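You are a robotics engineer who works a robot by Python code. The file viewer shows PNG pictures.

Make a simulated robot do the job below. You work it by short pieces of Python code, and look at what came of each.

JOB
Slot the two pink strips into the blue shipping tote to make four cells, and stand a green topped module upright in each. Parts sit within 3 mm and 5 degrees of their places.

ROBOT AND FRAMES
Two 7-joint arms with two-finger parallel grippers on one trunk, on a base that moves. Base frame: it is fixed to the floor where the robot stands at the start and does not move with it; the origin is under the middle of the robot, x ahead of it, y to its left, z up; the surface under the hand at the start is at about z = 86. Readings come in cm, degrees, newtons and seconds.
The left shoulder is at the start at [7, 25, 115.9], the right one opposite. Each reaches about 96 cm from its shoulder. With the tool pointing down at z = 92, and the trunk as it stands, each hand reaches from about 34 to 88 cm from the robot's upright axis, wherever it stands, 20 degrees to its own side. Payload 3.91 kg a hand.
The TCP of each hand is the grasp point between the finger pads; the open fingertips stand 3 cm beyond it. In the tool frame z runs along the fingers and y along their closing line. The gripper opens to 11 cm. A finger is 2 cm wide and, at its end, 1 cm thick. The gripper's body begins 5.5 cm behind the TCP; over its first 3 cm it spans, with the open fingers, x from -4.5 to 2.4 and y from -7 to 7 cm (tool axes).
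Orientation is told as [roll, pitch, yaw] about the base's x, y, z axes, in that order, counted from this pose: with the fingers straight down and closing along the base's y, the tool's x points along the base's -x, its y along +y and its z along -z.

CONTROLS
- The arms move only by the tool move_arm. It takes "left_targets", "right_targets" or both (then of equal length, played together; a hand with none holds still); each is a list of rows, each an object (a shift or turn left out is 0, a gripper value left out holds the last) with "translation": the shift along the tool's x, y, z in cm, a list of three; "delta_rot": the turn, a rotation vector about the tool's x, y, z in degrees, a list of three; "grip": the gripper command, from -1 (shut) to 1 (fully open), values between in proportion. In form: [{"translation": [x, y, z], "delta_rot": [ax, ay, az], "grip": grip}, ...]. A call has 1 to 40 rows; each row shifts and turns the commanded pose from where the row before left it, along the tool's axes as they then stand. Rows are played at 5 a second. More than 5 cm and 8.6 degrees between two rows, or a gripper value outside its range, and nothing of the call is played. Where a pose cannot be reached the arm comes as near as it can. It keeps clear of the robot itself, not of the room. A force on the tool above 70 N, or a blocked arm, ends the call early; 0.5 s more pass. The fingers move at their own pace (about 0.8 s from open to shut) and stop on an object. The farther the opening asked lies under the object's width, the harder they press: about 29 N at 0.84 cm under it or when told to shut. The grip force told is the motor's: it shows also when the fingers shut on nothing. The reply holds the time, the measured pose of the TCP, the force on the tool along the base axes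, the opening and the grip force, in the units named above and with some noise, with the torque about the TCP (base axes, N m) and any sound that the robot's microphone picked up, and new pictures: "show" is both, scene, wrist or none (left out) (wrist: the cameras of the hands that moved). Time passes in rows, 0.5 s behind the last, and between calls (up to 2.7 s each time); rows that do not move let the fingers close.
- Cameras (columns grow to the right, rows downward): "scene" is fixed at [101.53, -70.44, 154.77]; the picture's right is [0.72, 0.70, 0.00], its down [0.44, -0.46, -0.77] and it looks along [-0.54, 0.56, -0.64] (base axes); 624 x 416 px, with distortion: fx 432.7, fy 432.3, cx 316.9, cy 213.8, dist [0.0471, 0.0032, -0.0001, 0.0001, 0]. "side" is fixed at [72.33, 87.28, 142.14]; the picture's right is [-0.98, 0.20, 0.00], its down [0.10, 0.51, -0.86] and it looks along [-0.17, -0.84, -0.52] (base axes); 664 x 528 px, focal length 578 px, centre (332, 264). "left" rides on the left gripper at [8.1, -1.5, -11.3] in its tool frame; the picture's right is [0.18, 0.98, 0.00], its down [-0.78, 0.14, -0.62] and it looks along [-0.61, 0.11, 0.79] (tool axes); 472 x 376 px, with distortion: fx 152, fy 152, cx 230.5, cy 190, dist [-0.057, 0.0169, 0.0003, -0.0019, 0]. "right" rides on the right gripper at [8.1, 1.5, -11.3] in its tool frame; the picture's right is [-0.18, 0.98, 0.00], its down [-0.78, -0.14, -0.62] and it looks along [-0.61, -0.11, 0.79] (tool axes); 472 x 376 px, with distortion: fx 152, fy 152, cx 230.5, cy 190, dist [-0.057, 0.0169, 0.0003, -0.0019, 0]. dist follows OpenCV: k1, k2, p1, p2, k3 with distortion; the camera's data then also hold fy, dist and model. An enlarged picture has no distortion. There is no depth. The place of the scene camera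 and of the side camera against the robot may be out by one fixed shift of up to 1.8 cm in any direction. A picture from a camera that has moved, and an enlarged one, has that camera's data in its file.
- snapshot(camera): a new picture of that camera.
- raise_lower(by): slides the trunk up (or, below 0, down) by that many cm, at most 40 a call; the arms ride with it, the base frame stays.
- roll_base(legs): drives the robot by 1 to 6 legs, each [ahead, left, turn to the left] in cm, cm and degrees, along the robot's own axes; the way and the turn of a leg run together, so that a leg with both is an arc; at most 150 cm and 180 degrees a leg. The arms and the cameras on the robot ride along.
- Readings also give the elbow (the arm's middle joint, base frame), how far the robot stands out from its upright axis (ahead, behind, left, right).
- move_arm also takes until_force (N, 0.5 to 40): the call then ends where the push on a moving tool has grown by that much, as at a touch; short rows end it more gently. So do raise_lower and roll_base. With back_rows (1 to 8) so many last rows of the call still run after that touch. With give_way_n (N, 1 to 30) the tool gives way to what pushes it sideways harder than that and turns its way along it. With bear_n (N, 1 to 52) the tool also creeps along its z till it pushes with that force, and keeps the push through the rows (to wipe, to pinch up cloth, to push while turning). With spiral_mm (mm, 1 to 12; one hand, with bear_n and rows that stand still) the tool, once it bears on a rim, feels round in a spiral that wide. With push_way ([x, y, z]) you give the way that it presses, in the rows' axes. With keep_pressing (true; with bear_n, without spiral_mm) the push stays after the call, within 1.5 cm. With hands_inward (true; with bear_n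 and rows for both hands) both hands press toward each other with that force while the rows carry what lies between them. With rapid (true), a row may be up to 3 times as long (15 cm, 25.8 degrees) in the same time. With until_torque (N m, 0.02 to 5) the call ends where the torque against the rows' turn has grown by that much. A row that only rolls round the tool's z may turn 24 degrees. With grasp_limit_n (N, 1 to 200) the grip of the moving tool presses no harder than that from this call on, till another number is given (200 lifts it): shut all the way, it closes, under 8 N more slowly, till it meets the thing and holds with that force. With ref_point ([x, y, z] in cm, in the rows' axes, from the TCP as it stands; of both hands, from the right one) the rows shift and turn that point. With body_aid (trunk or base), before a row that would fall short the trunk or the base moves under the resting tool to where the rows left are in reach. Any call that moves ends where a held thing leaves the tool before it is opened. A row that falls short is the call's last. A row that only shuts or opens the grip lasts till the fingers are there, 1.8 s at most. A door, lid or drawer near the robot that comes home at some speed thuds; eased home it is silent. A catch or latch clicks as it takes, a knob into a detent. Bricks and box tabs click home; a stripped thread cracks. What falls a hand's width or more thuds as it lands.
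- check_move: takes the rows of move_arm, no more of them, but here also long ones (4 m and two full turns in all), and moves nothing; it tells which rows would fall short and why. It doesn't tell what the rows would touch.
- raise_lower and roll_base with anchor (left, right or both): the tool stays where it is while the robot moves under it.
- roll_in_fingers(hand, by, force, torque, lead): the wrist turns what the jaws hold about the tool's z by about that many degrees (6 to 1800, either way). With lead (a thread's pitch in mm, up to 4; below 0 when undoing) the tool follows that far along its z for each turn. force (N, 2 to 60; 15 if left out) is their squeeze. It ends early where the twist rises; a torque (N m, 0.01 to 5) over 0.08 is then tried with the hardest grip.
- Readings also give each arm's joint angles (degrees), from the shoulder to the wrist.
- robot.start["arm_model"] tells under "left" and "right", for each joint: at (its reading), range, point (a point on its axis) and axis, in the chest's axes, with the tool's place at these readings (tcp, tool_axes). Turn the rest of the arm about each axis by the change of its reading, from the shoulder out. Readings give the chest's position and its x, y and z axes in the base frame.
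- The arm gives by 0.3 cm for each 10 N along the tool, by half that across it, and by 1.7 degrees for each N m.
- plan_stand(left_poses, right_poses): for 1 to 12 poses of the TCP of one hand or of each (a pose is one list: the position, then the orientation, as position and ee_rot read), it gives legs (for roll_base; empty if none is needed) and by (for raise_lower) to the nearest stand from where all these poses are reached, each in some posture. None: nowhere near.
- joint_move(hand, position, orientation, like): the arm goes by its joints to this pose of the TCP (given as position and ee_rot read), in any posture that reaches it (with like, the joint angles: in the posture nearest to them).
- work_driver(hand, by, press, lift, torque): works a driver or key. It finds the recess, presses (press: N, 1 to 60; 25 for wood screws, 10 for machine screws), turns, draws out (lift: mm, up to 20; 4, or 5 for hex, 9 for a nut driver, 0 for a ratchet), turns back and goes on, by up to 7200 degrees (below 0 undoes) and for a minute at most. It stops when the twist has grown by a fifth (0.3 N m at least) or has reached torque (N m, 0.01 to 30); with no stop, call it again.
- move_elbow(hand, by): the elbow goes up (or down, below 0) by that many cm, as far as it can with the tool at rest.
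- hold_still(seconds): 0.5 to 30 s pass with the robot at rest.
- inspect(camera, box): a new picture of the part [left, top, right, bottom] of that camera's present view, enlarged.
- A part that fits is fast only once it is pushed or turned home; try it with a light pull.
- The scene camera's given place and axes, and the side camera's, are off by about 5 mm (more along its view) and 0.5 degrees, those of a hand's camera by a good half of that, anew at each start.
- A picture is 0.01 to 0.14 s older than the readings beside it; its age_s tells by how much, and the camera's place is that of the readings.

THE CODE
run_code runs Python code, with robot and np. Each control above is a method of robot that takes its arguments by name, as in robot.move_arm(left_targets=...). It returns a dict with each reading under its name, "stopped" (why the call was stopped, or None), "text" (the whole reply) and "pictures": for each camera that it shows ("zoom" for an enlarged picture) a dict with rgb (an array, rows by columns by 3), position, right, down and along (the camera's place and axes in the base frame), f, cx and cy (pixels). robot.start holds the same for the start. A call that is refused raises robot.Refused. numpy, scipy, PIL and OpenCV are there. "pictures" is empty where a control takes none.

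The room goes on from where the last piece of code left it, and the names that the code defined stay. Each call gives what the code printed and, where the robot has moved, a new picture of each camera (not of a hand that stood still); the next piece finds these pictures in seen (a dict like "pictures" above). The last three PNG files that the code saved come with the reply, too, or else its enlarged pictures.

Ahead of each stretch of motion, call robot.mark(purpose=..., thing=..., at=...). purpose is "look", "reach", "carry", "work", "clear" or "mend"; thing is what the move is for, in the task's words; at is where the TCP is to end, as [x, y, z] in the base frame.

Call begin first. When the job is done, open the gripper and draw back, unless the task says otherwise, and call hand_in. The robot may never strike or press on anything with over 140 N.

Request:
begin()

```text
The code runs in /workdir/runs/start0.
time: 0.0
left_position: [47.4, 16.46, 116.43]
left_ee_rot: [0.0, 0.1, 0.0]
left_contact_force: [-0.9, -0.1, 0.4]
left_moment: [-0.02, 0.03, 0.01]
left_finger_gap: 11.02
left_grip_force: 0.1
left_joint angles: [95.1, 39.2, -63.5, 114.1, -73.2, 115.0, -100.4]
left_elbow: [38.92, 48.99, 119.4]
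right_position: [45.98, -20.18, 120.86]
right_ee_rot: [0.0, 0.1, 0.1]
right_contact_force: [-0.8, 0.2, -0.4]
right_moment: [-0.02, 0.0, 0.0]
right_finger_gap: 10.99
right_grip_force: 0.0
right_joint angles: [103.4, 44.8, -66.6, 113.6, -66.4, 115.2, -103.8]
right_elbow: [35.51, -51.65, 123.56]
trunk travel left (down, up): [-59.4, 34.6]
robot x, y, heading: [-0.04, -0.22, 0.1]
stands out: [51.9, 29.0, 57.0, 59.9]
chest position: [0.44, 0.04, 115.88]
chest axes: [[1.0, 0.0, -0.0038], [0.0, 1.0, 0.0001], [0.0038, -0.0001, 1.0]]
at 0 s; pictures: scene, right, left, side
```

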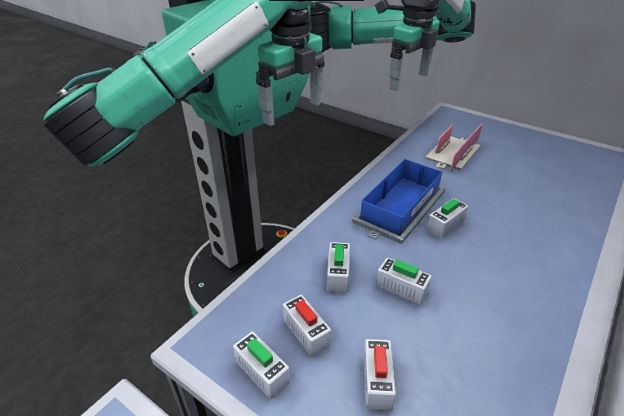

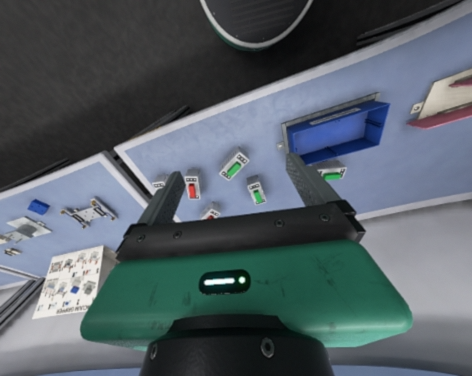

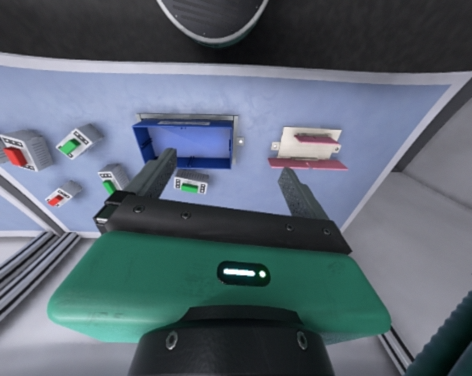

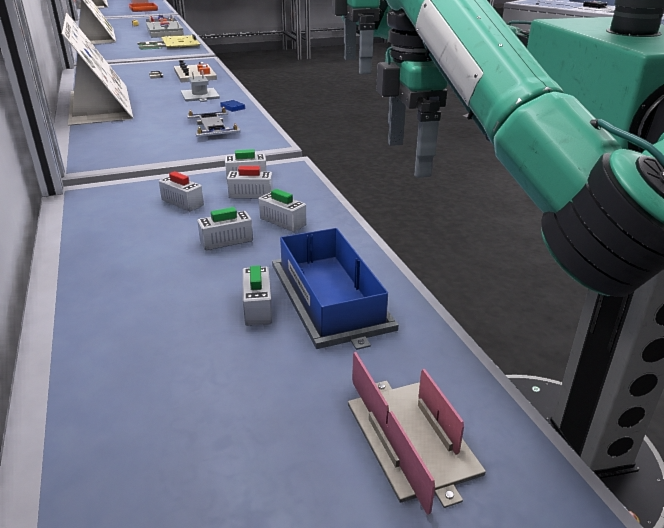

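```python
import numpy as np, cv2
from PIL import Image
print(robot.start.keys())
for k,v in robot.start['pictures'].items():
    print(k,{a:(b if a!='rgb' else b.shape) for a,b in v.items()})
print(robot.start['arm_model'])
def save(p,name):
    Image.fromarray(p['rgb']).save(name)
Z={}
def insp(cam,box,name):
    r=robot.inspect(camera=cam,box=box)
    p=r['pictures']['zoom']; Z[name]=p; save(p,name+'.png')
    print(name,{a:(b if a!='rgb' else b.shape) for a,b in p.items()})
    return p
insp('side',[330,335,510,525],'s_strips')
insp('side',[255,215,415,360],'s_tote')
insp('scene',[340,145,470,250],'c_tote')
```

```text
dict_keys(['stopped', 'text', 'time', 'left_position', 'left_ee_rot', 'left_contact_force', 'left_moment', 'left_finger_gap', 'left_grip_force', 'left_joint angles', 'left_elbow', 'right_position', 'right_ee_rot', 'right_contact_force', 'right_moment', 'right_finger_gap', 'right_grip_force', 'right_joint angles', 'right_elbow', 'trunk travel left (down, up)', 'robot x, y, heading', 'stands out', 'chest position', 'chest axes', 'pictures', 'arm_model'])
scene {'position': array([101.53, -70.44, 154.77]), 'right': array([0.719 , 0.6951, 0.    ]), 'down': array([ 0.4414, -0.4566, -0.7725]), 'along': array([-0.5369,  0.5554, -0.635 ]), 'f': 432.7, 'cx': 316.9, 'cy': 213.8, 'fy': 432.3, 'dist': array([ 0.0471,  0.0032, -0.0001,  0.0001,  0.    ]), 'model': 'radial', 'age_s': 0.028, 'rgb': (416, 624, 3)}
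right {'position': array([ 37.86, -18.74, 132.11]), 'right': array([1.768e-01, 9.843e-01, 7.000e-04]), 'down': array([ 0.7761, -0.1399,  0.6149]), 'along': array([ 0.6053, -0.1082, -0.7886]), 'f': 152.0, 'cx': 230.5, 'cy': 190.0, 'fy': 152.0, 'dist': array([-0.057 ,  0.0169,  0.0003, -0.0019,  0.    ]), 'model': 'radial', 'age_s': 0.021, 'rgb': (376, 472, 3)}
left {'position': array([ 39.11,  15.11, 127.8 ]), 'right': array([-1.790e-01,  9.839e-01, -5.000e-04]), 'down': array([0.7765, 0.1416, 0.614 ]), 'along': array([ 0.6041,  0.1095, -0.7894]), 'f': 152.0, 'cx': 230.5, 'cy': 190.0, 'fy': 152.0, 'dist': array([-0.057 ,  0.0169,  0.0003, -0.0019,  0.    ]), 'model': 'radial', 'age_s': 0.019, 'rgb': (376, 472, 3)}
side {'position': array([ 72.33,  87.28, 142.14]), 'right': array([-0.9804,  0.1969,  0.    ]), 'down': array([ 0.1018,  0.5068, -0.856 ]), 'along': array([-0.1685, -0.8393, -0.5169]), 'f': 577.8, 'cx': 332.0, 'cy': 264.0, 'age_s': 0.041, 'rgb': (528, 664, 3)}
{'left': {'at': [95.07, 39.24, -63.55, 114.11, -73.22, 114.97, -100.45], 'range': [[-66.0, 170.0], [-23.0, 147.0], [-147.0, 147.0], [2.0, 144.0], [-164.0, 164.0], [-115.0, 115.0], [-172.0, 172.0]], 'point': [[6.56, 17.46, 0.06], [6.56, 25.02, 0.05], [15.82, 32.61, 0.91], [38.46, 48.93, 3.89], [42.21, 38.97, 9.44], [46.3, 16.55, 20.1], [46.33, 16.54, 14.6]], 'axis': [[0.0, -1.0, 0.0001], [-0.092, 0.0001, 0.9958], [-0.7712, -0.6326, -0.0712], [0.363, -0.3451, -0.8655], [-0.1623, 0.8913, -0.4235], [0.9833, 0.182, 0.0063], [-0.0064, 0.0003, 1.0]], 'slides': [False, False, False, False, False, False, False], 'tcp': [46.42, 16.54, 1.1], 'tool_axes': [[-1.0, -0.0007, -0.0064], [-0.0007, 1.0, -0.0003], [0.0064, -0.0003, -1.0]]}, 'right': {'at': [103.4, 44.78, -66.59, 113.59, -66.36, 115.16, -103.85], 'range': [[-66.0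, 170.0], [-23.0, 147.0], [-147.0, 147.0], [2.0, 144.0], [-164.0, 164.0], [-115.0, 115.0], [-172.0, 172.0]], 'point': [[6.56, -17.42, 0.06], [6.56, -24.98, 0.06], [14.84, -33.44, 2.07], [35.23, -51.85, 7.83], [39.45, -42.22, 13.61], [44.84, -20.1, 24.34], [44.87, -20.11, 18.84]], 'axis': [[0.0, -1.0, 0.0001], [0.2354, -0.0001, -0.9719], [0.6899, -0.7043, 0.1672], [-0.488, -0.2819, 0.8261], [0.2139, 0.8789, 0.4264], [-0.9709, 0.2394, -0.0064], [0.0066, -0.0002, -1.0]], 'slides': [False, False, False, False, False, False, False], 'tcp': [44.96, -20.11, 5.34], 'tool_axes': [[-1.0, 0.0001, -0.0066], [0.0001, 1.0, -0.0002], [0.0066, -0.0002, -1.0]]}}
s_strips {'position': array([ 72.33,  87.28, 142.14]), 'right': array([-0.9804,  0.1969,  0.    ]), 'down': array([ 0.1018,  0.5068, -0.856 ]), 'along': array([-0.1685, -0.8393, -0.5169]), 'f': 1605.8, 'cx': 87.5, 'cy': -197.3, 'age_s': 0.041, 'rgb': (528, 664, 3)}
s_tote {'position': array([ 72.33,  87.28, 142.14]), 'right': array([-0.9804,  0.1969,  0.    ]), 'down': array([ 0.1018,  0.5068, -0.856 ]), 'along': array([-0.1685, -0.8393, -0.5169]), 'f': 2104.1, 'cx': 321.1, 'cy': 178.4, 'age_s': 0.041, 'rgb': (528, 664, 3)}
c_tote {'position': array([101.53, -70.44, 154.77]), 'right': array([0.719 , 0.6951, 0.    ]), 'down': array([ 0.4414, -0.4566, -0.7725]), 'along': array([-0.5369,  0.5554, -0.635 ]), 'f': 1705.7, 'cx': -33.5, 'cy': 271.1, 'age_s': 0.028, 'rgb': (414, 624, 3)}
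at 0 s; pictures: s_strips.png, s_tote.png, c_tote.png
```

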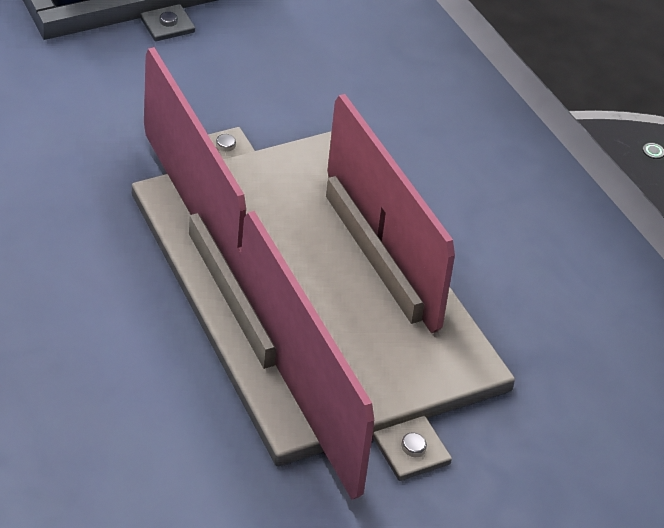

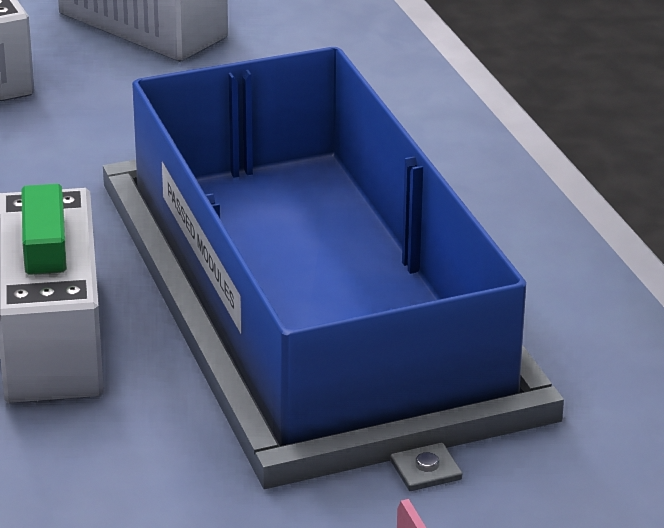

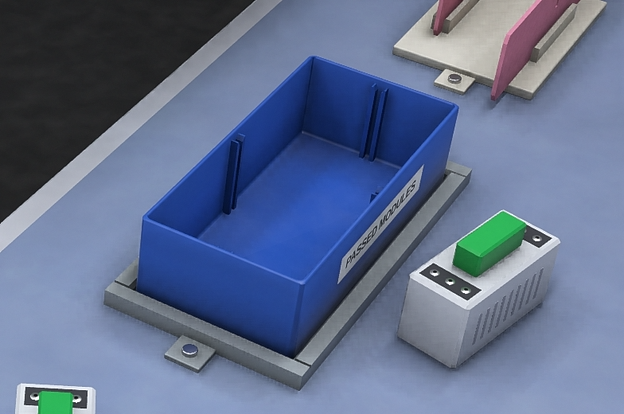

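```python
insp('left',[120,100,250,200],'l_tote')
insp('left',[255,110,360,190],'l_strips')
insp('scene',[415,110,495,180],'c_strips')
```

```text
l_tote {'position': array([ 39.11,  15.11, 127.8 ]), 'right': array([-1.790e-01,  9.839e-01, -5.000e-04]), 'down': array([0.7765, 0.1416, 0.614 ]), 'along': array([ 0.6041,  0.1095, -0.7894]), 'f': 533.9, 'cx': 401.6, 'cy': 334.3, 'age_s': 0.019, 'rgb': (376, 472, 3)}
l_strips {'position': array([ 39.11,  15.11, 127.8 ]), 'right': array([-1.790e-01,  9.839e-01, -5.000e-04]), 'down': array([0.7765, 0.1416, 0.614 ]), 'along': array([ 0.6041,  0.1095, -0.7894]), 'f': 643.3, 'cx': -104.1, 'cy': 365.8, 'age_s': 0.019, 'rgb': (376, 472, 3)}
c_strips {'position': array([101.53, -70.44, 154.77]), 'right': array([0.719 , 0.6951, 0.    ]), 'down': array([ 0.4414, -0.4566, -0.7725]), 'along': array([-0.5369,  0.5554, -0.635 ]), 'f': 2566.5, 'cx': -501.4, 'cy': 613.0, 'age_s': 0.028, 'rgb': (414, 624, 3)}
at 0 s; pictures: l_tote.png, l_strips.png, c_strips.png
```

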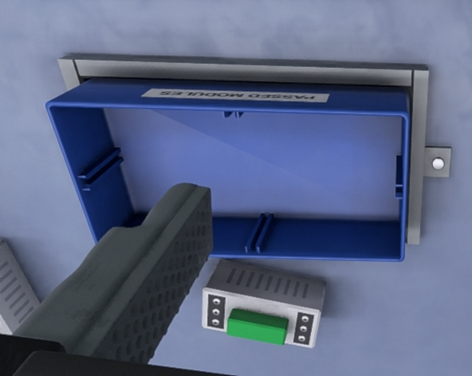

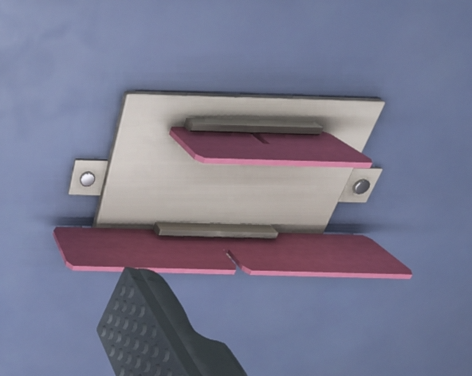

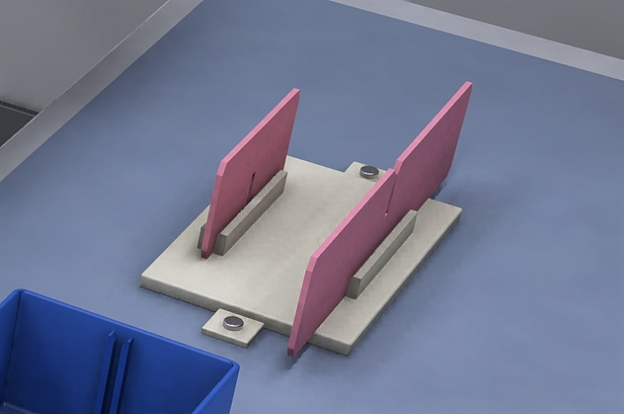

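```python
insp('scene',[220,225,450,416],'c_mods')
insp('side',[150,135,320,265],'s_mods')
insp('right',[270,80,400,190],'r_tote')
```

```text
c_mods {'position': array([101.53, -70.44, 154.77]), 'right': array([0.719 , 0.6951, 0.    ]), 'down': array([ 0.4414, -0.4566, -0.7725]), 'along': array([-0.5369,  0.5554, -0.635 ]), 'f': 946.3, 'cx': 272.7, 'cy': -24.5, 'age_s': 0.028, 'rgb': (414, 624, 3)}
s_mods {'position': array([ 72.33,  87.28, 142.14]), 'right': array([-0.9804,  0.1969,  0.    ]), 'down': array([ 0.1018,  0.5068, -0.856 ]), 'along': array([-0.1685, -0.8393, -0.5169]), 'f': 2257.0, 'cx': 710.9, 'cy': 514.0, 'age_s': 0.041, 'rgb': (528, 664, 3)}
r_tote {'position': array([ 37.86, -18.74, 132.11]), 'right': array([1.768e-01, 9.843e-01, 7.000e-04]), 'down': array([ 0.7761, -0.1399,  0.6149]), 'along': array([ 0.6053, -0.1082, -0.7886]), 'f': 492.9, 'cx': -119.2, 'cy': 376.2, 'age_s': 0.021, 'rgb': (376, 472, 3)}
at 0 s; pictures: c_mods.png, s_mods.png, r_tote.png
```

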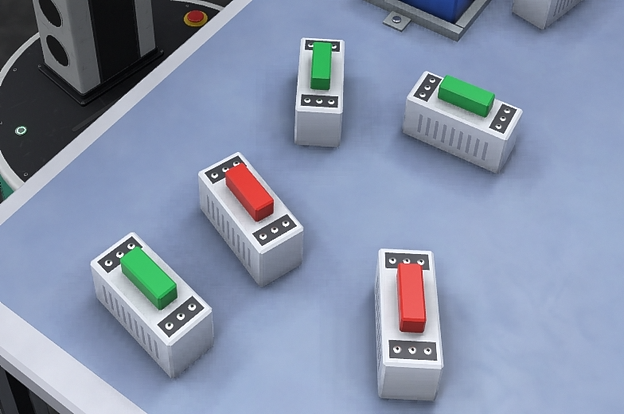

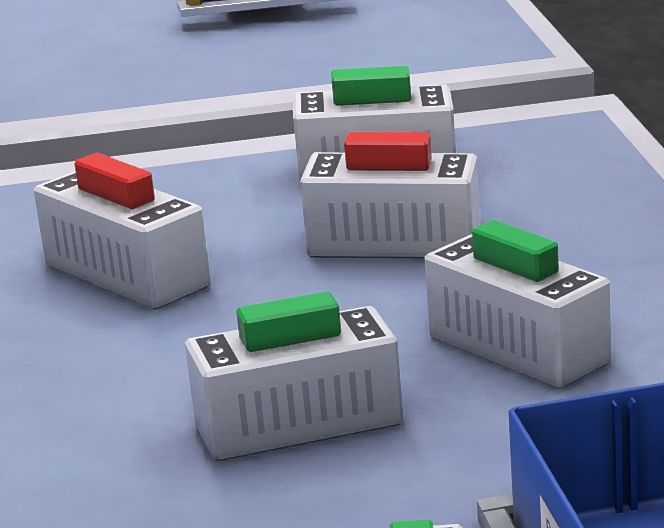

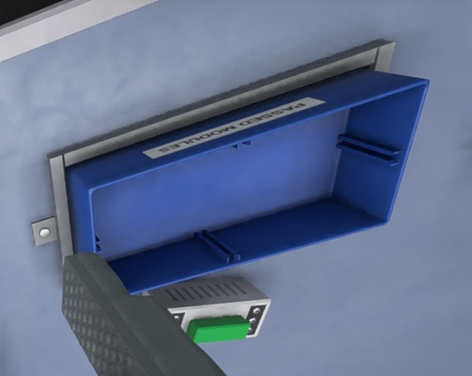

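```python
def ray(p,u,v):
    f=p['f']; fy=p.get('fy',f)
    if 'dist' in p:
        K=np.array([[f,0,p['cx']],[0,fy,p['cy']],[0,0,1]])
        x,y=cv2.undistortPointsIter(np.array([[[u,v]]],float),K,np.array(p['dist']),None,None,(3,100,1e-9))[0,0]
    else:
        x,y=(u-p['cx'])/f,(v-p['cy'])/fy
    d=p['along']+x*p['right']+y*p['down']
    return np.array(p['position'],float),d/np.linalg.norm(d)
def proj(p,X):
    X=np.atleast_2d(np.array(X,float))-p['position']
    x=X@p['right']/(X@p['along']); y=X@p['down']/(X@p['along'])
    if 'dist' in p:
        k1,k2,p1,p2,k3=p['dist']; r2=x*x+y*y; s=1+k1*r2+k2*r2**2+k3*r2**3
        x,y=x*s+2*p1*x*y+p2*(r2+2*x*x),y*s+p1*(r2+2*y*y)+2*p2*x*y
    return np.c_[p['f']*x+p['cx'],p.get('fy',p['f'])*y+p['cy']]
def tri(obs):
    A=np.zeros((3,3));b=np.zeros(3);R=[]
    for n,u,v in obs:
        o,d=ray(Z[n] if isinstance(n,str) else n,u,v);M=np.eye(3)-np.outer(d,d);A+=M;b+=M@o;R.append((o,M))
    X=np.linalg.solve(A,b)
    return X,[round(float(np.linalg.norm(M@(X-o))),2) for o,M in R]
def onz(n,u,v,z):
    o,d=ray(Z[n] if isinstance(n,str) else n,u,v);return o+d*(z-o[2])/d[2]
np.set_printoptions(precision=2,suppress=True,linewidth=160)
O={
'A':[('s_tote',134,81),('c_tote',303,285)],
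'B':[('s_tote',338,47),('c_tote',143,218),('l_tote',46,102),('r_tote',88,188)],
'C':[('s_tote',526,283),('c_tote',312,55),('l_tote',411,112),('r_tote',431,80)],
'D':[('s_tote',285,335),('c_tote',459,105),('l_tote',404,262),('r_tote',388,223)],
'bolt_t+':[('s_tote',427,460),('l_tote',438,164)],
'bolt_t-':[('c_tote',190,349),('r_tote',45,233)],
'bolt_s-':[('s_strips',226,141),('c_strips',233,322),('l_strips',87,179)],
'bolt_s+':[('s_strips',414,442),('c_strips',369,171),('l_strips',362,186)],
'L-':[('s_strips',152,49),('c_strips',313,258),('l_strips',73,269)],
'L+':[('s_strips',368,406),('c_strips',469,83),('l_strips',411,277)],
'S-':[('s_strips',342,96),('c_strips',223,161),('l_strips',205,162)],
'S+':[('s_strips',449,241),('c_strips',296,90),('l_strips',371,166)],
}
for k,o in O.items(): print(k,*tri(o))
```

```text
A [63.53 -3.76 92.72] [0.11, 0.11]
B [52.62 -5.1  92.59] [0.38, 0.37, 0.64, 0.21]
C [49.19 17.4  92.57] [0.44, 0.44, 0.69, 0.43]
D [59.8  18.99 92.54] [0.39, 0.32, 0.49, 0.42]
bolt_t+ [53.97 20.45 86.46] [0.44, 0.44]
bolt_t- [58.49 -6.55 86.46] [0.11, 0.11]
bolt_s- [53.58 30.41 86.32] [0.4, 0.25, 0.53]
bolt_s+ [50.74 48.65 86.2 ] [0.4, 0.3, 0.59]
L- [57.32 29.48 92.  ] [0.38, 0.22, 0.46]
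L+ [54.04 50.76 91.86] [0.37, 0.3, 0.55]
S- [49.44 34.42 92.03] [0.37, 0.25, 0.49]
S+ [48.   43.73 91.93] [0.36, 0.35, 0.56]
at 0 s; pictures: none, as the robot has not moved
```

```python
for i in range(5):
    r=robot.snapshot(camera='left')
    p=r['pictures']['left']
    print(list(r.keys()) if i==0 else '',p['position'],np.round(p['along'],4).tolist(),np.round(p['right'],4).tolist())
print(r['text'])
def insp(cam,box,name,sv=True):
    r=robot.inspect(camera=cam,box=[float(b) for b in box])
    p=r['pictures']['zoom']; p['cam']=cam; Z[name]=p
    if sv: save(p,name+'.png')
    return p
insp('side',[272,220,382,308],'s_t1')
insp('scene',[352,152,456,221],'c_t1')
insp('left',[170,110,248,173],'l_t1')
```

```text
['stopped', 'text', 'taken', 'pictures'] [ 39.11  15.11 127.8 ] [0.6041, 0.1095, -0.7894] [-0.179, 0.9839, -0.0005]
 [ 39.11  15.11 127.8 ] [0.6041, 0.1095, -0.7894] [-0.179, 0.9839, -0.0005]
 [ 39.11  15.11 127.8 ] [0.6041, 0.1095, -0.7894] [-0.179, 0.9839, -0.0005]
 [ 39.11  15.11 127.8 ] [0.6041, 0.1095, -0.7894] [-0.179, 0.9839, -0.0005]
 [ 39.11  15.11 127.8 ] [0.6041, 0.1095, -0.7894] [-0.179, 0.9839, -0.0005]
taken
at 0 s; pictures: s_t1.png, c_t1.png, l_t1.png
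```

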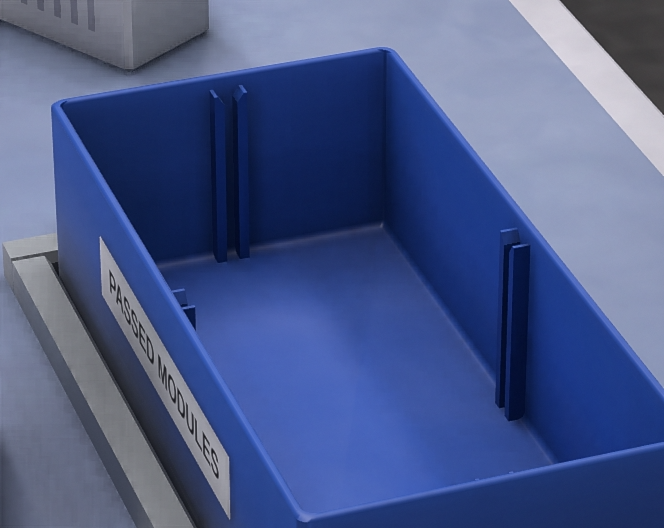

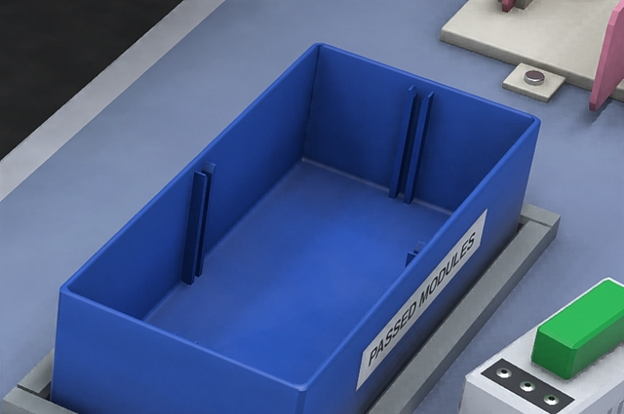

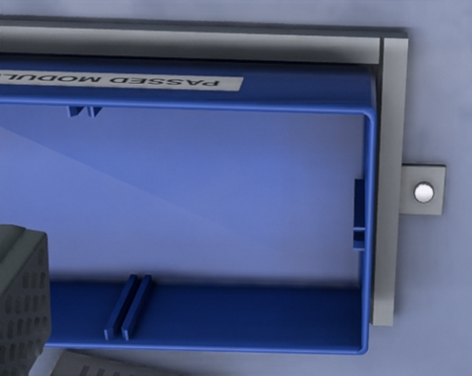

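```python
insp('side',[358,95,468,183],'s_lf')
insp('scene',[360,28,464,97],'c_lf')
insp('scene',[240,62,344,131],'c_rf')
```

```text
at 0 s; pictures: s_lf.png, c_lf.png, c_rf.png
```

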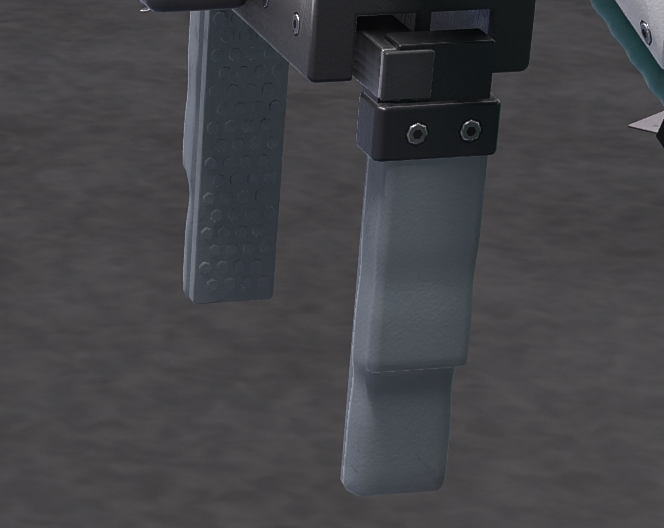

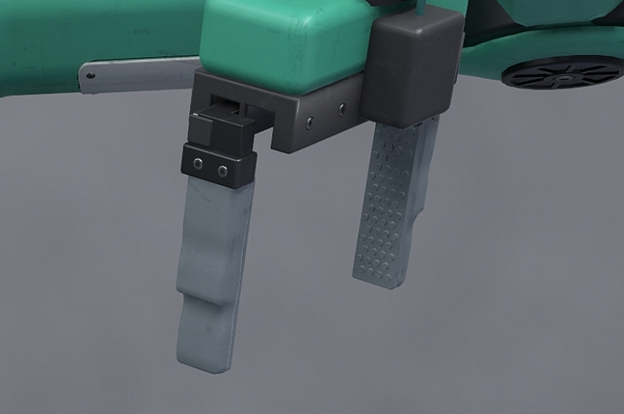

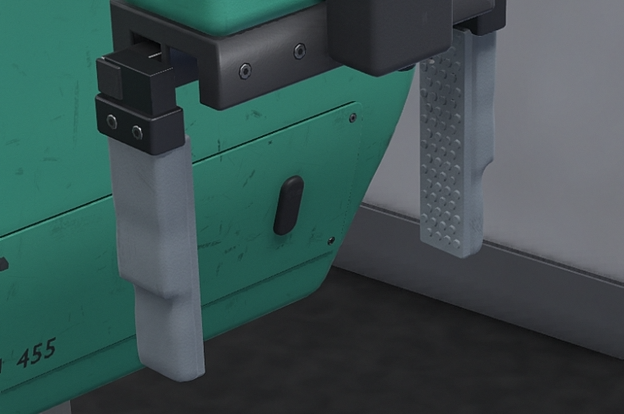

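```python
from scipy.spatial.transform import Rotation as Rot
R0=np.diag([-1.,1,-1])
def Rt(rpy): return Rot.from_euler('xyz',rpy,degrees=True).as_matrix()@R0
def box_edges(lo,hi):
    c=[np.array([x,y,z],float) for x in (lo[0],hi[0]) for y in (lo[1],hi[1]) for z in (lo[2],hi[2])]
    return [(c[i],c[j]) for i in range(8) for j in range(i+1,8) if bin(i^j).count('1')==1]
def finger_edges(pos,rpy,gap):
    R=Rt(rpy);E=box_edges([-1,gap/2,0],[1,gap/2+1,3])+box_edges([-1,-gap/2-1,0],[1,-gap/2,3])
    return [(pos+R@a,pos+R@b) for a,b in E]
def overlay(p,E,name=None,s=2,col=(255,255,0),crop=None,img=None):
    im=cv2.resize(p['rgb'],None,fx=s,fy=s,interpolation=cv2.INTER_CUBIC) if img is None else img
    for a,b in E:
        q=(proj(p,[a,b])+0.5)*s-0.5
        if np.abs(q).max()<1e5: cv2.line(im,tuple(int(v) for v in np.round(q[0]*16)),tuple(int(v) for v in np.round(q[1]*16)),col,1,cv2.LINE_AA,4)
    if crop: im=im[crop[1]*s:crop[3]*s,crop[0]*s:crop[2]*s]
    if name: Image.fromarray(im).save(name)
    return im
S=robot.start
EL=finger_edges(np.array(S['left_position']),S['left_ee_rot'],11);ER=finger_edges(np.array(S['right_position']),S['right_ee_rot'],11)
overlay(Z['s_lf'],EL,'o1.png');
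a=overlay(Z['c_lf'],EL,crop=[140,100,460,400]);b=overlay(Z['c_rf'],ER,crop=[100,100,520,400])
Image.fromarray(np.hstack([a,b])).save('o2.png')
insp('left',[130,130,210,194],'l_f1',0);insp('left',[255,150,335,214],'l_f2',0)
Image.fromarray(np.hstack([overlay(Z['l_f1'],EL),overlay(Z['l_f2'],EL)])).save('o3.png')
```

```text
at 0 s; pictures: o1.png, o2.png, o3.png
```

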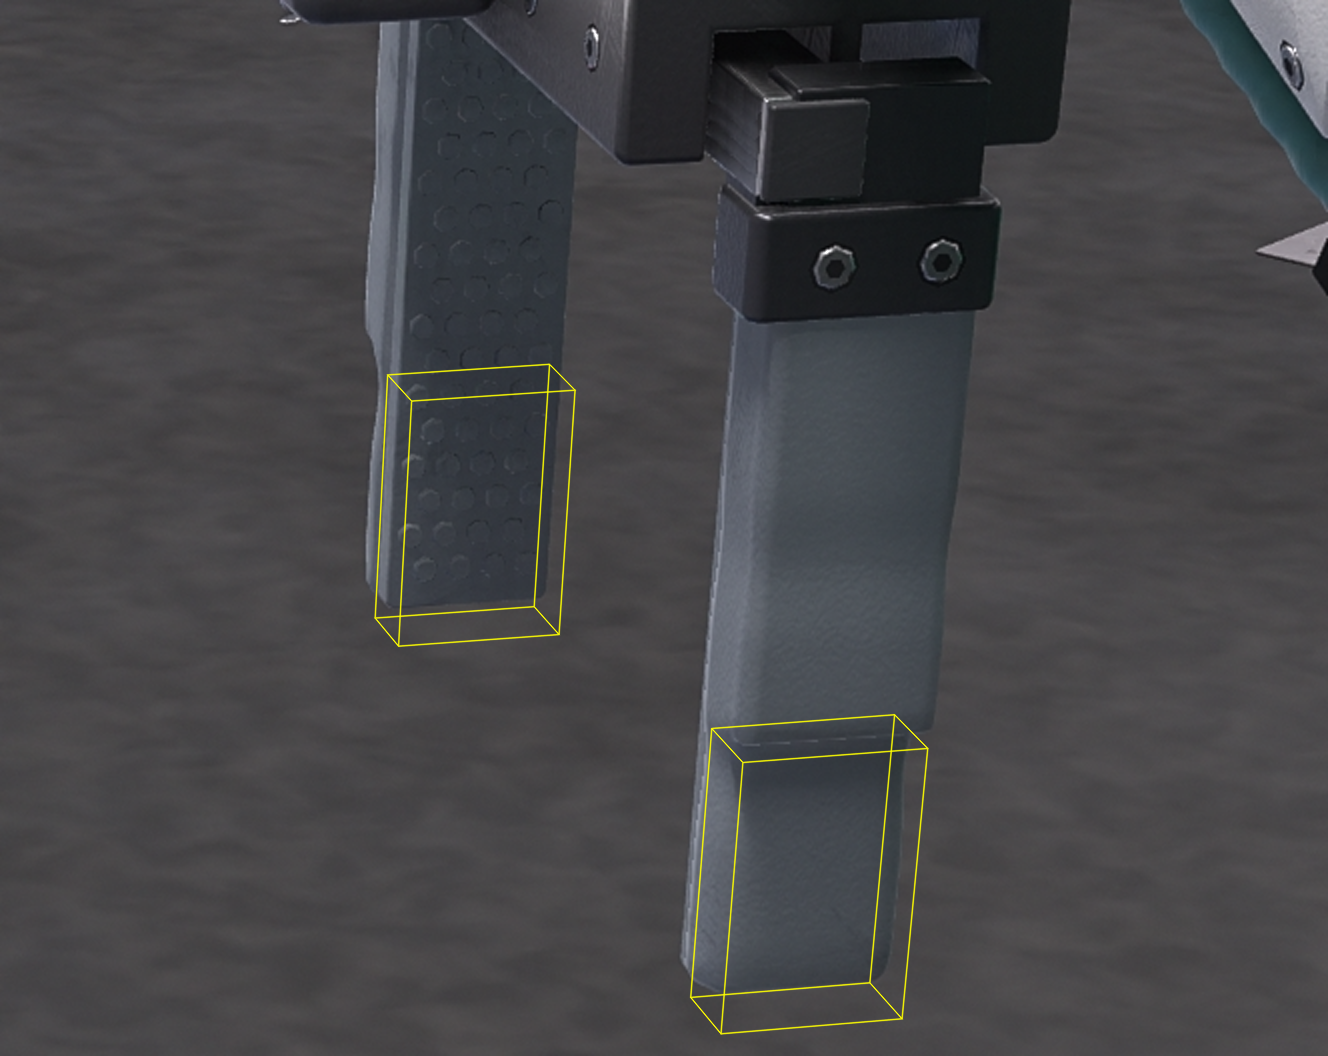

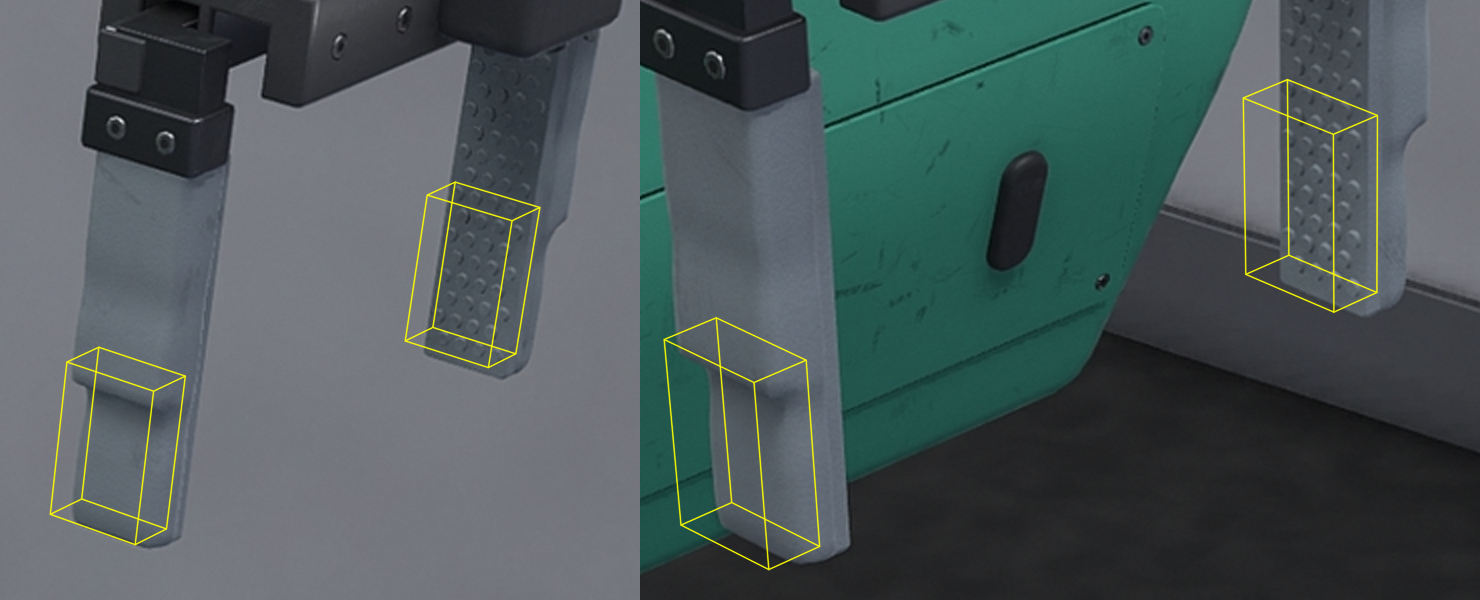

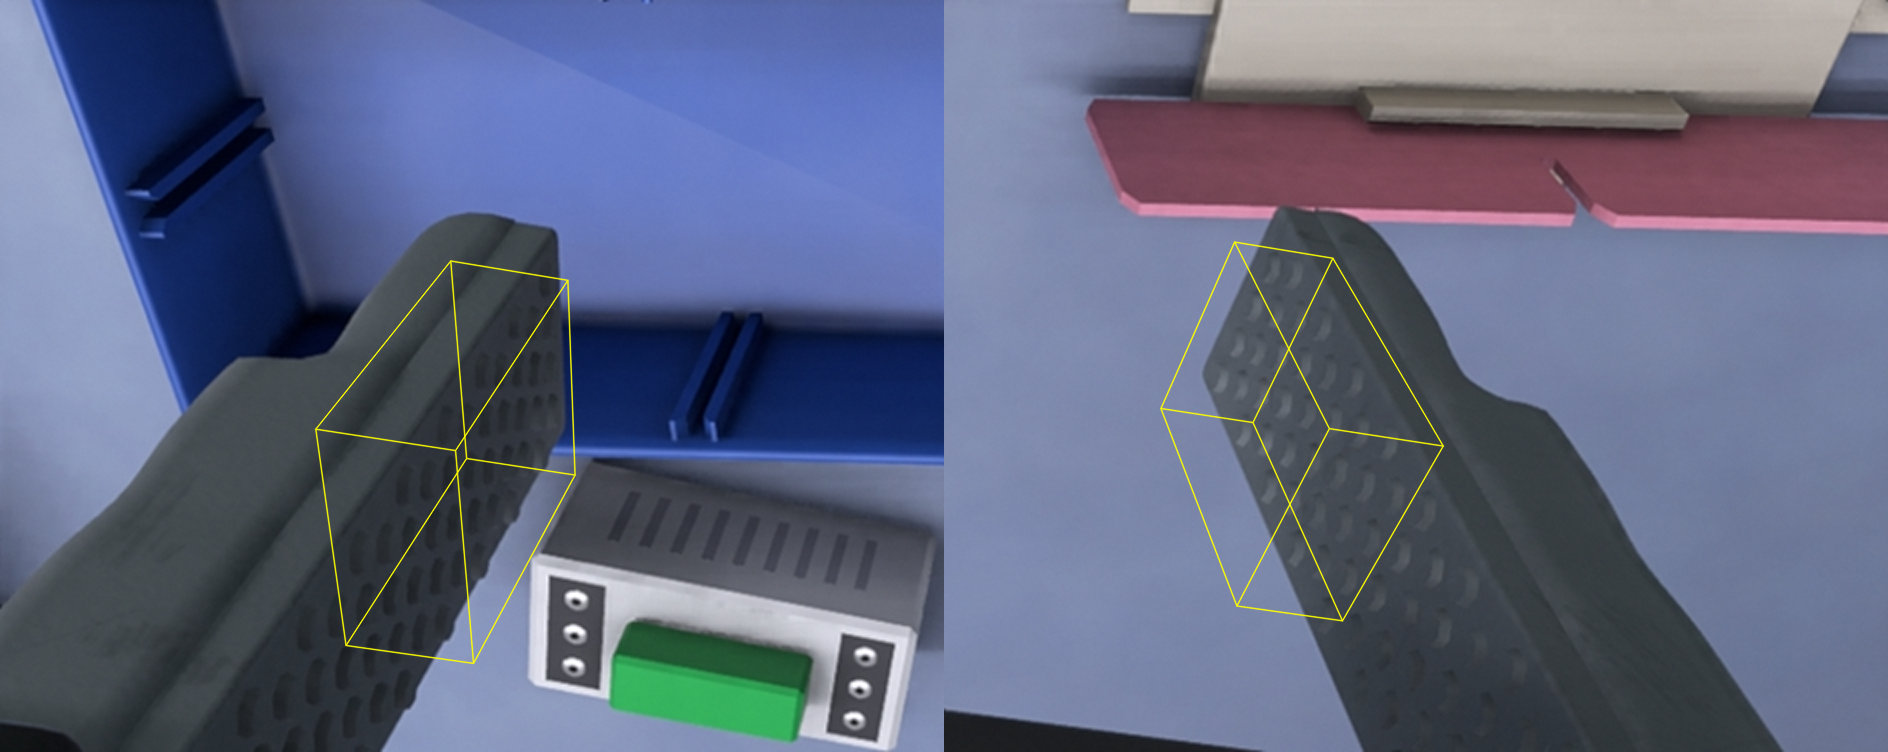

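```python
SZ={'scene':(624,416),'side':(664,528),'left':(472,376),'right':(472,376)}
F0={'scene':432.7,'side':577.8,'left':152.,'right':152.}
def mosaic(cam,box,name,zoom=6.0):
    W,H=SZ[cam]; tw,th=W/zoom,H/zoom
    nx=max(1,int(np.ceil((box[2]-box[0]-tw)/(tw*0.85)))+1); ny=max(1,int(np.ceil((box[3]-box[1]-th)/(th*0.85)))+1)
    xs=np.linspace(box[0],box[2]-tw,nx) if nx>1 else [np.clip((box[0]+box[2]-tw)/2,0,W-tw)]
    ys=np.linspace(box[1],box[3]-th,ny) if ny>1 else [np.clip((box[1]+box[3]-th)/2,0,H-th)]
    T=[robot.inspect(camera=cam,box=[int(round(x)),int(round(y)),min(W,int(round(x+tw))),min(H,int(round(y+th)))])['pictures']['zoom'] for y in ys for x in xs]
    f=F0[cam]*zoom
    x0=min((0-t['cx'])/t['f'] for t in T);x1=max((t['rgb'].shape[1]-t['cx'])/t['f'] for t in T)
    y0=min((0-t['cy'])/t['f'] for t in T);y1=max((t['rgb'].shape[0]-t['cy'])/t['f'] for t in T)
    w,h=int((x1-x0)*f),int((y1-y0)*f);cx,cy=-x0*f,-y0*f
    acc=np.zeros((h,w,3),np.float32);ws=np.zeros((h,w),np.float32)
    for t in T:
        s=f/t['f'];M=np.array([[s,0,cx-s*(t['cx']-0.5)],[0,s,cy-s*(t['cy']-0.5)]])
        hh,ww=t['rgb'].shape[:2]
        wt=np.minimum.outer(np.minimum(np.arange(hh),np.arange(hh)[::-1]),np.minimum(np.arange(ww),np.arange(ww)[::-1])).astype(np.float32)
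        wt=np.clip(wt-1,0,30)*(cv2.erode((t['rgb'].sum(2)>0).astype(np.uint8),np.ones((3,3)))+1e-3)
        wt=cv2.warpAffine(wt.astype(np.float32),M,(w,h))
        acc+=cv2.warpAffine(t['rgb'].astype(np.float32),M,(w,h),flags=cv2.INTER_CUBIC,borderMode=cv2.BORDER_REPLICATE)*wt[...,None];ws+=wt
    rgb=np.clip(acc/np.maximum(ws,1e-6)[...,None],0,255).astype(np.uint8)
    p={k:np.array(T[0][k],float) for k in ('position','right','down','along')}
    p.update(f=f,cx=cx,cy=cy,rgb=rgb,cam=cam);Z[name]=p;save(p,name+'.png')
    print(name,rgb.shape,len(T),p['position'])
    return p
mosaic('side',[150,135,415,360],'S0a')
mosaic('side',[335,335,500,525],'S0b')
mosaic('side',[330,0,460,185],'S0f')
mosaic('scene',[240,20,450,135],'C0f')
mosaic('scene',[222,115,495,416],'C0')
mosaic('right',[135,60,472,235],'R0')
mosaic('left',[0,100,360,230],'L0');
```

```text
S0a (1351, 1589, 3) 9 [ 72.33  87.28 142.14]
S0b (1141, 990, 3) 6 [ 72.33  87.28 142.14]
S0f (1110, 779, 3) 6 [ 72.33  87.28 142.14]
C0f (685, 1254, 3) 6 [101.53 -70.44 154.77]
C0 (1796, 1633, 3) 15 [101.53 -70.44 154.77]
R0 (1113, 2123, 3) 20 [ 37.86 -18.74 132.11]
L0 (824, 2250, 3) 18 [ 39.11  15.11 127.8 ]
at 0 s; pictures: S0f.png, C0f.png, C0.png
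```

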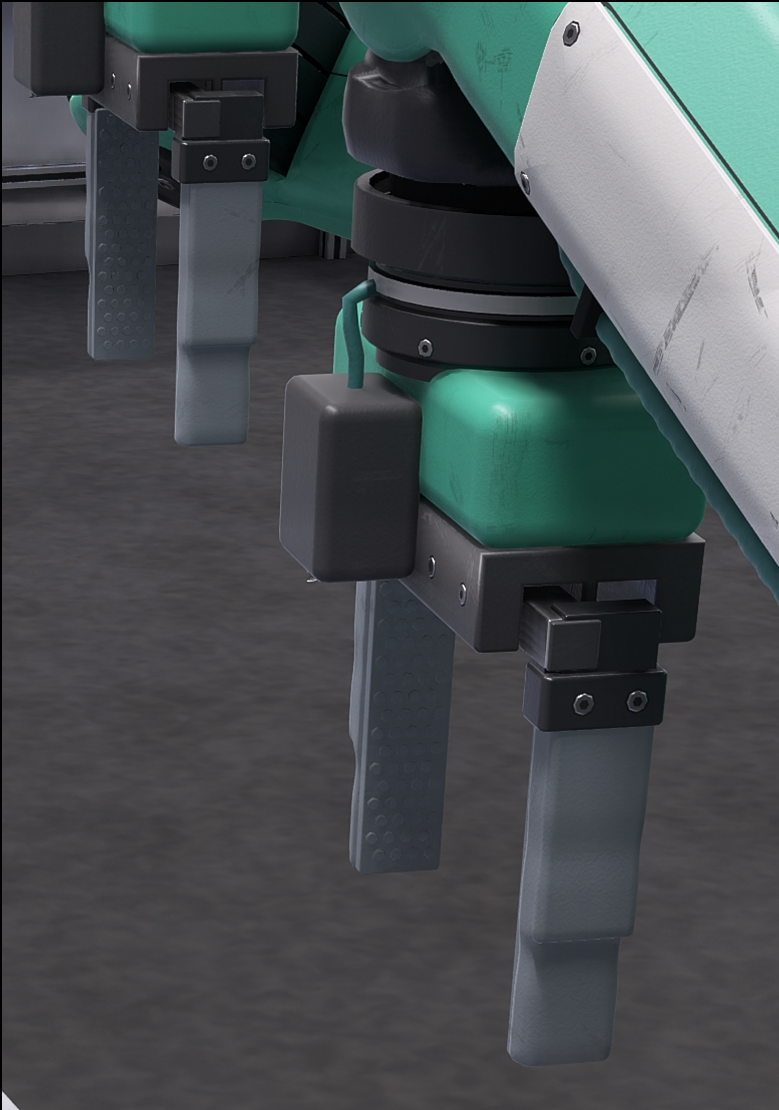

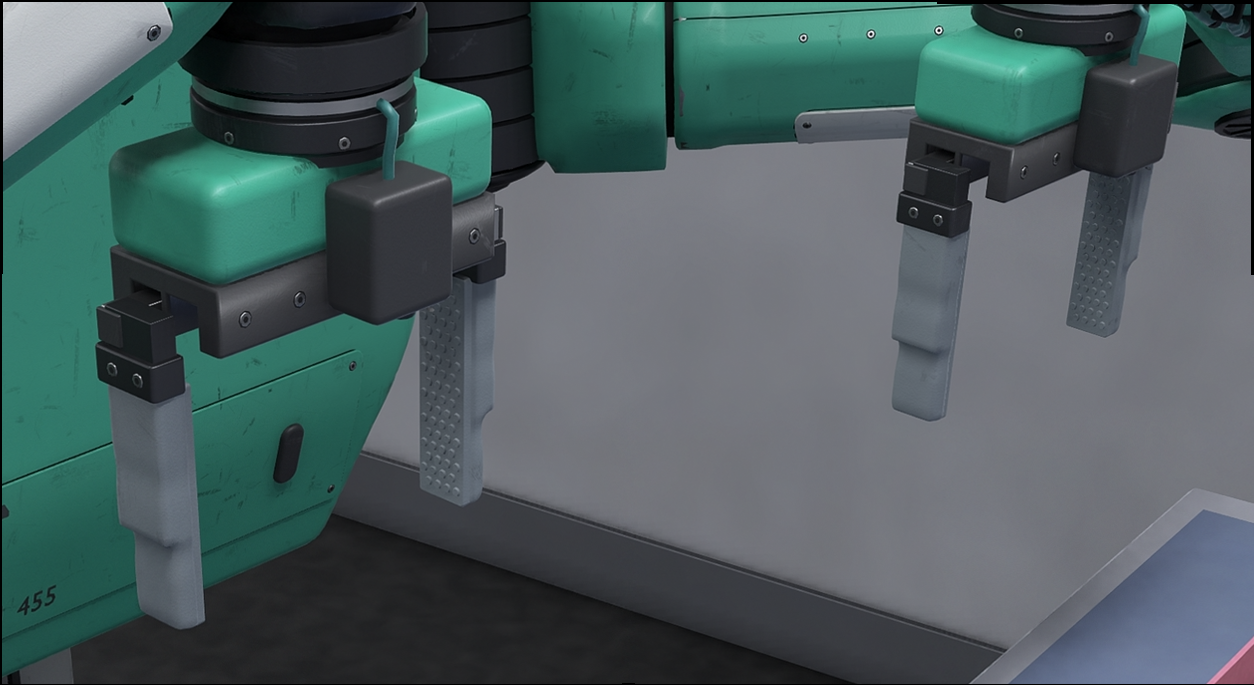

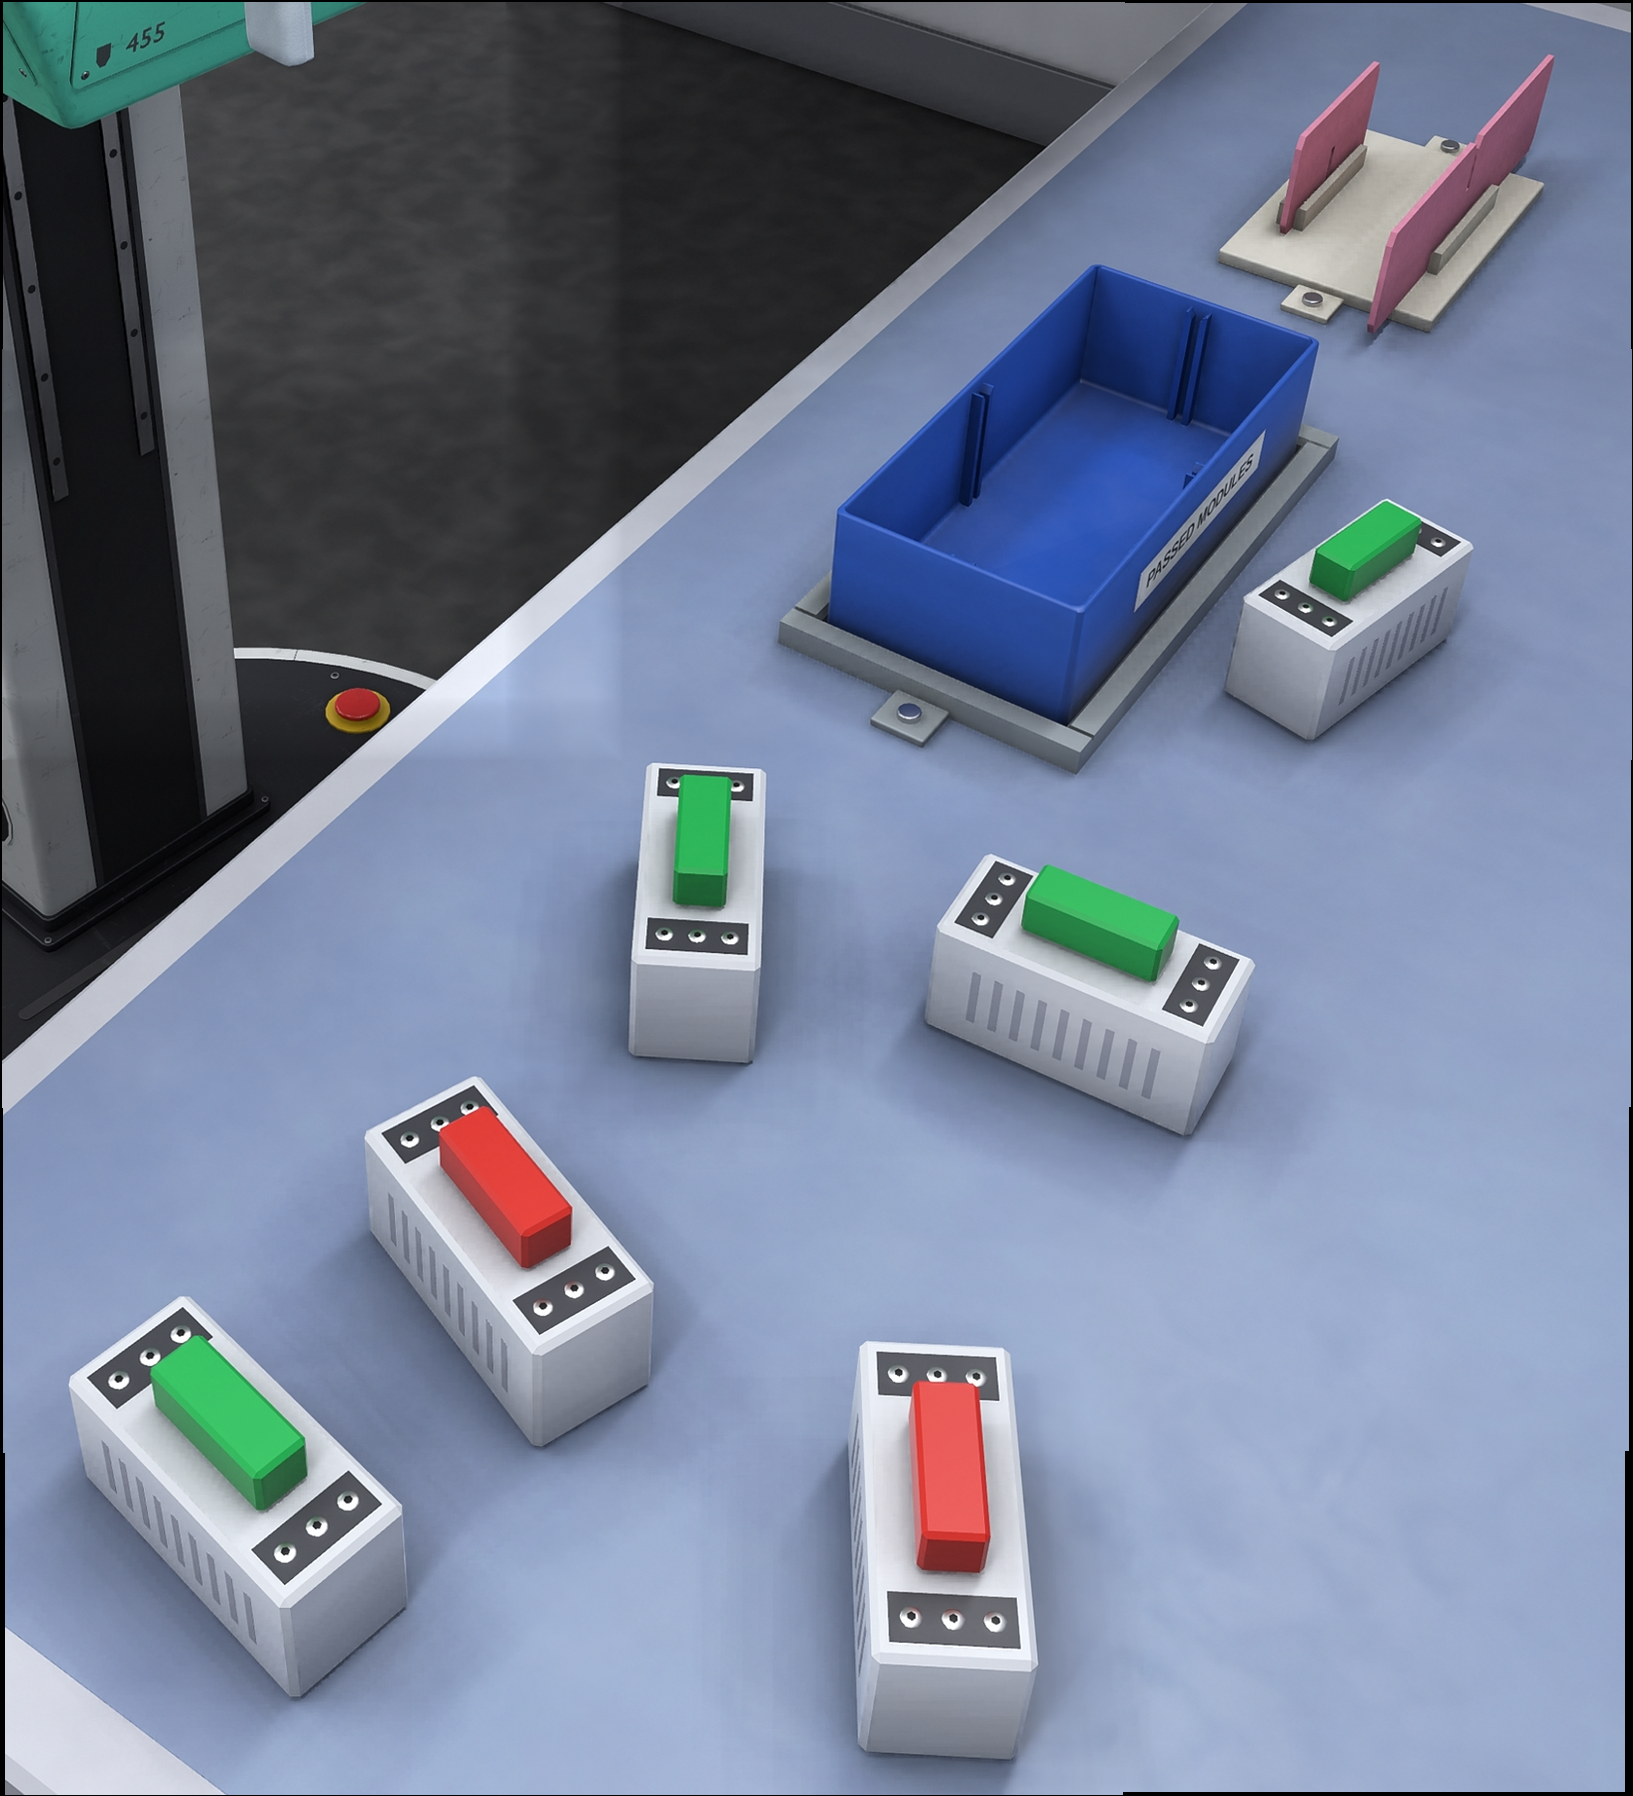

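```python
save(Z['S0a'],'v1.png')
Image.fromarray(Z['L0']['rgb'][:,:1200]).save('v2.png')
Image.fromarray(Z['L0']['rgb'][:,1000:]).save('v3.png')
```

```text
at 0 s; pictures: v1.png, v2.png, v3.png
```

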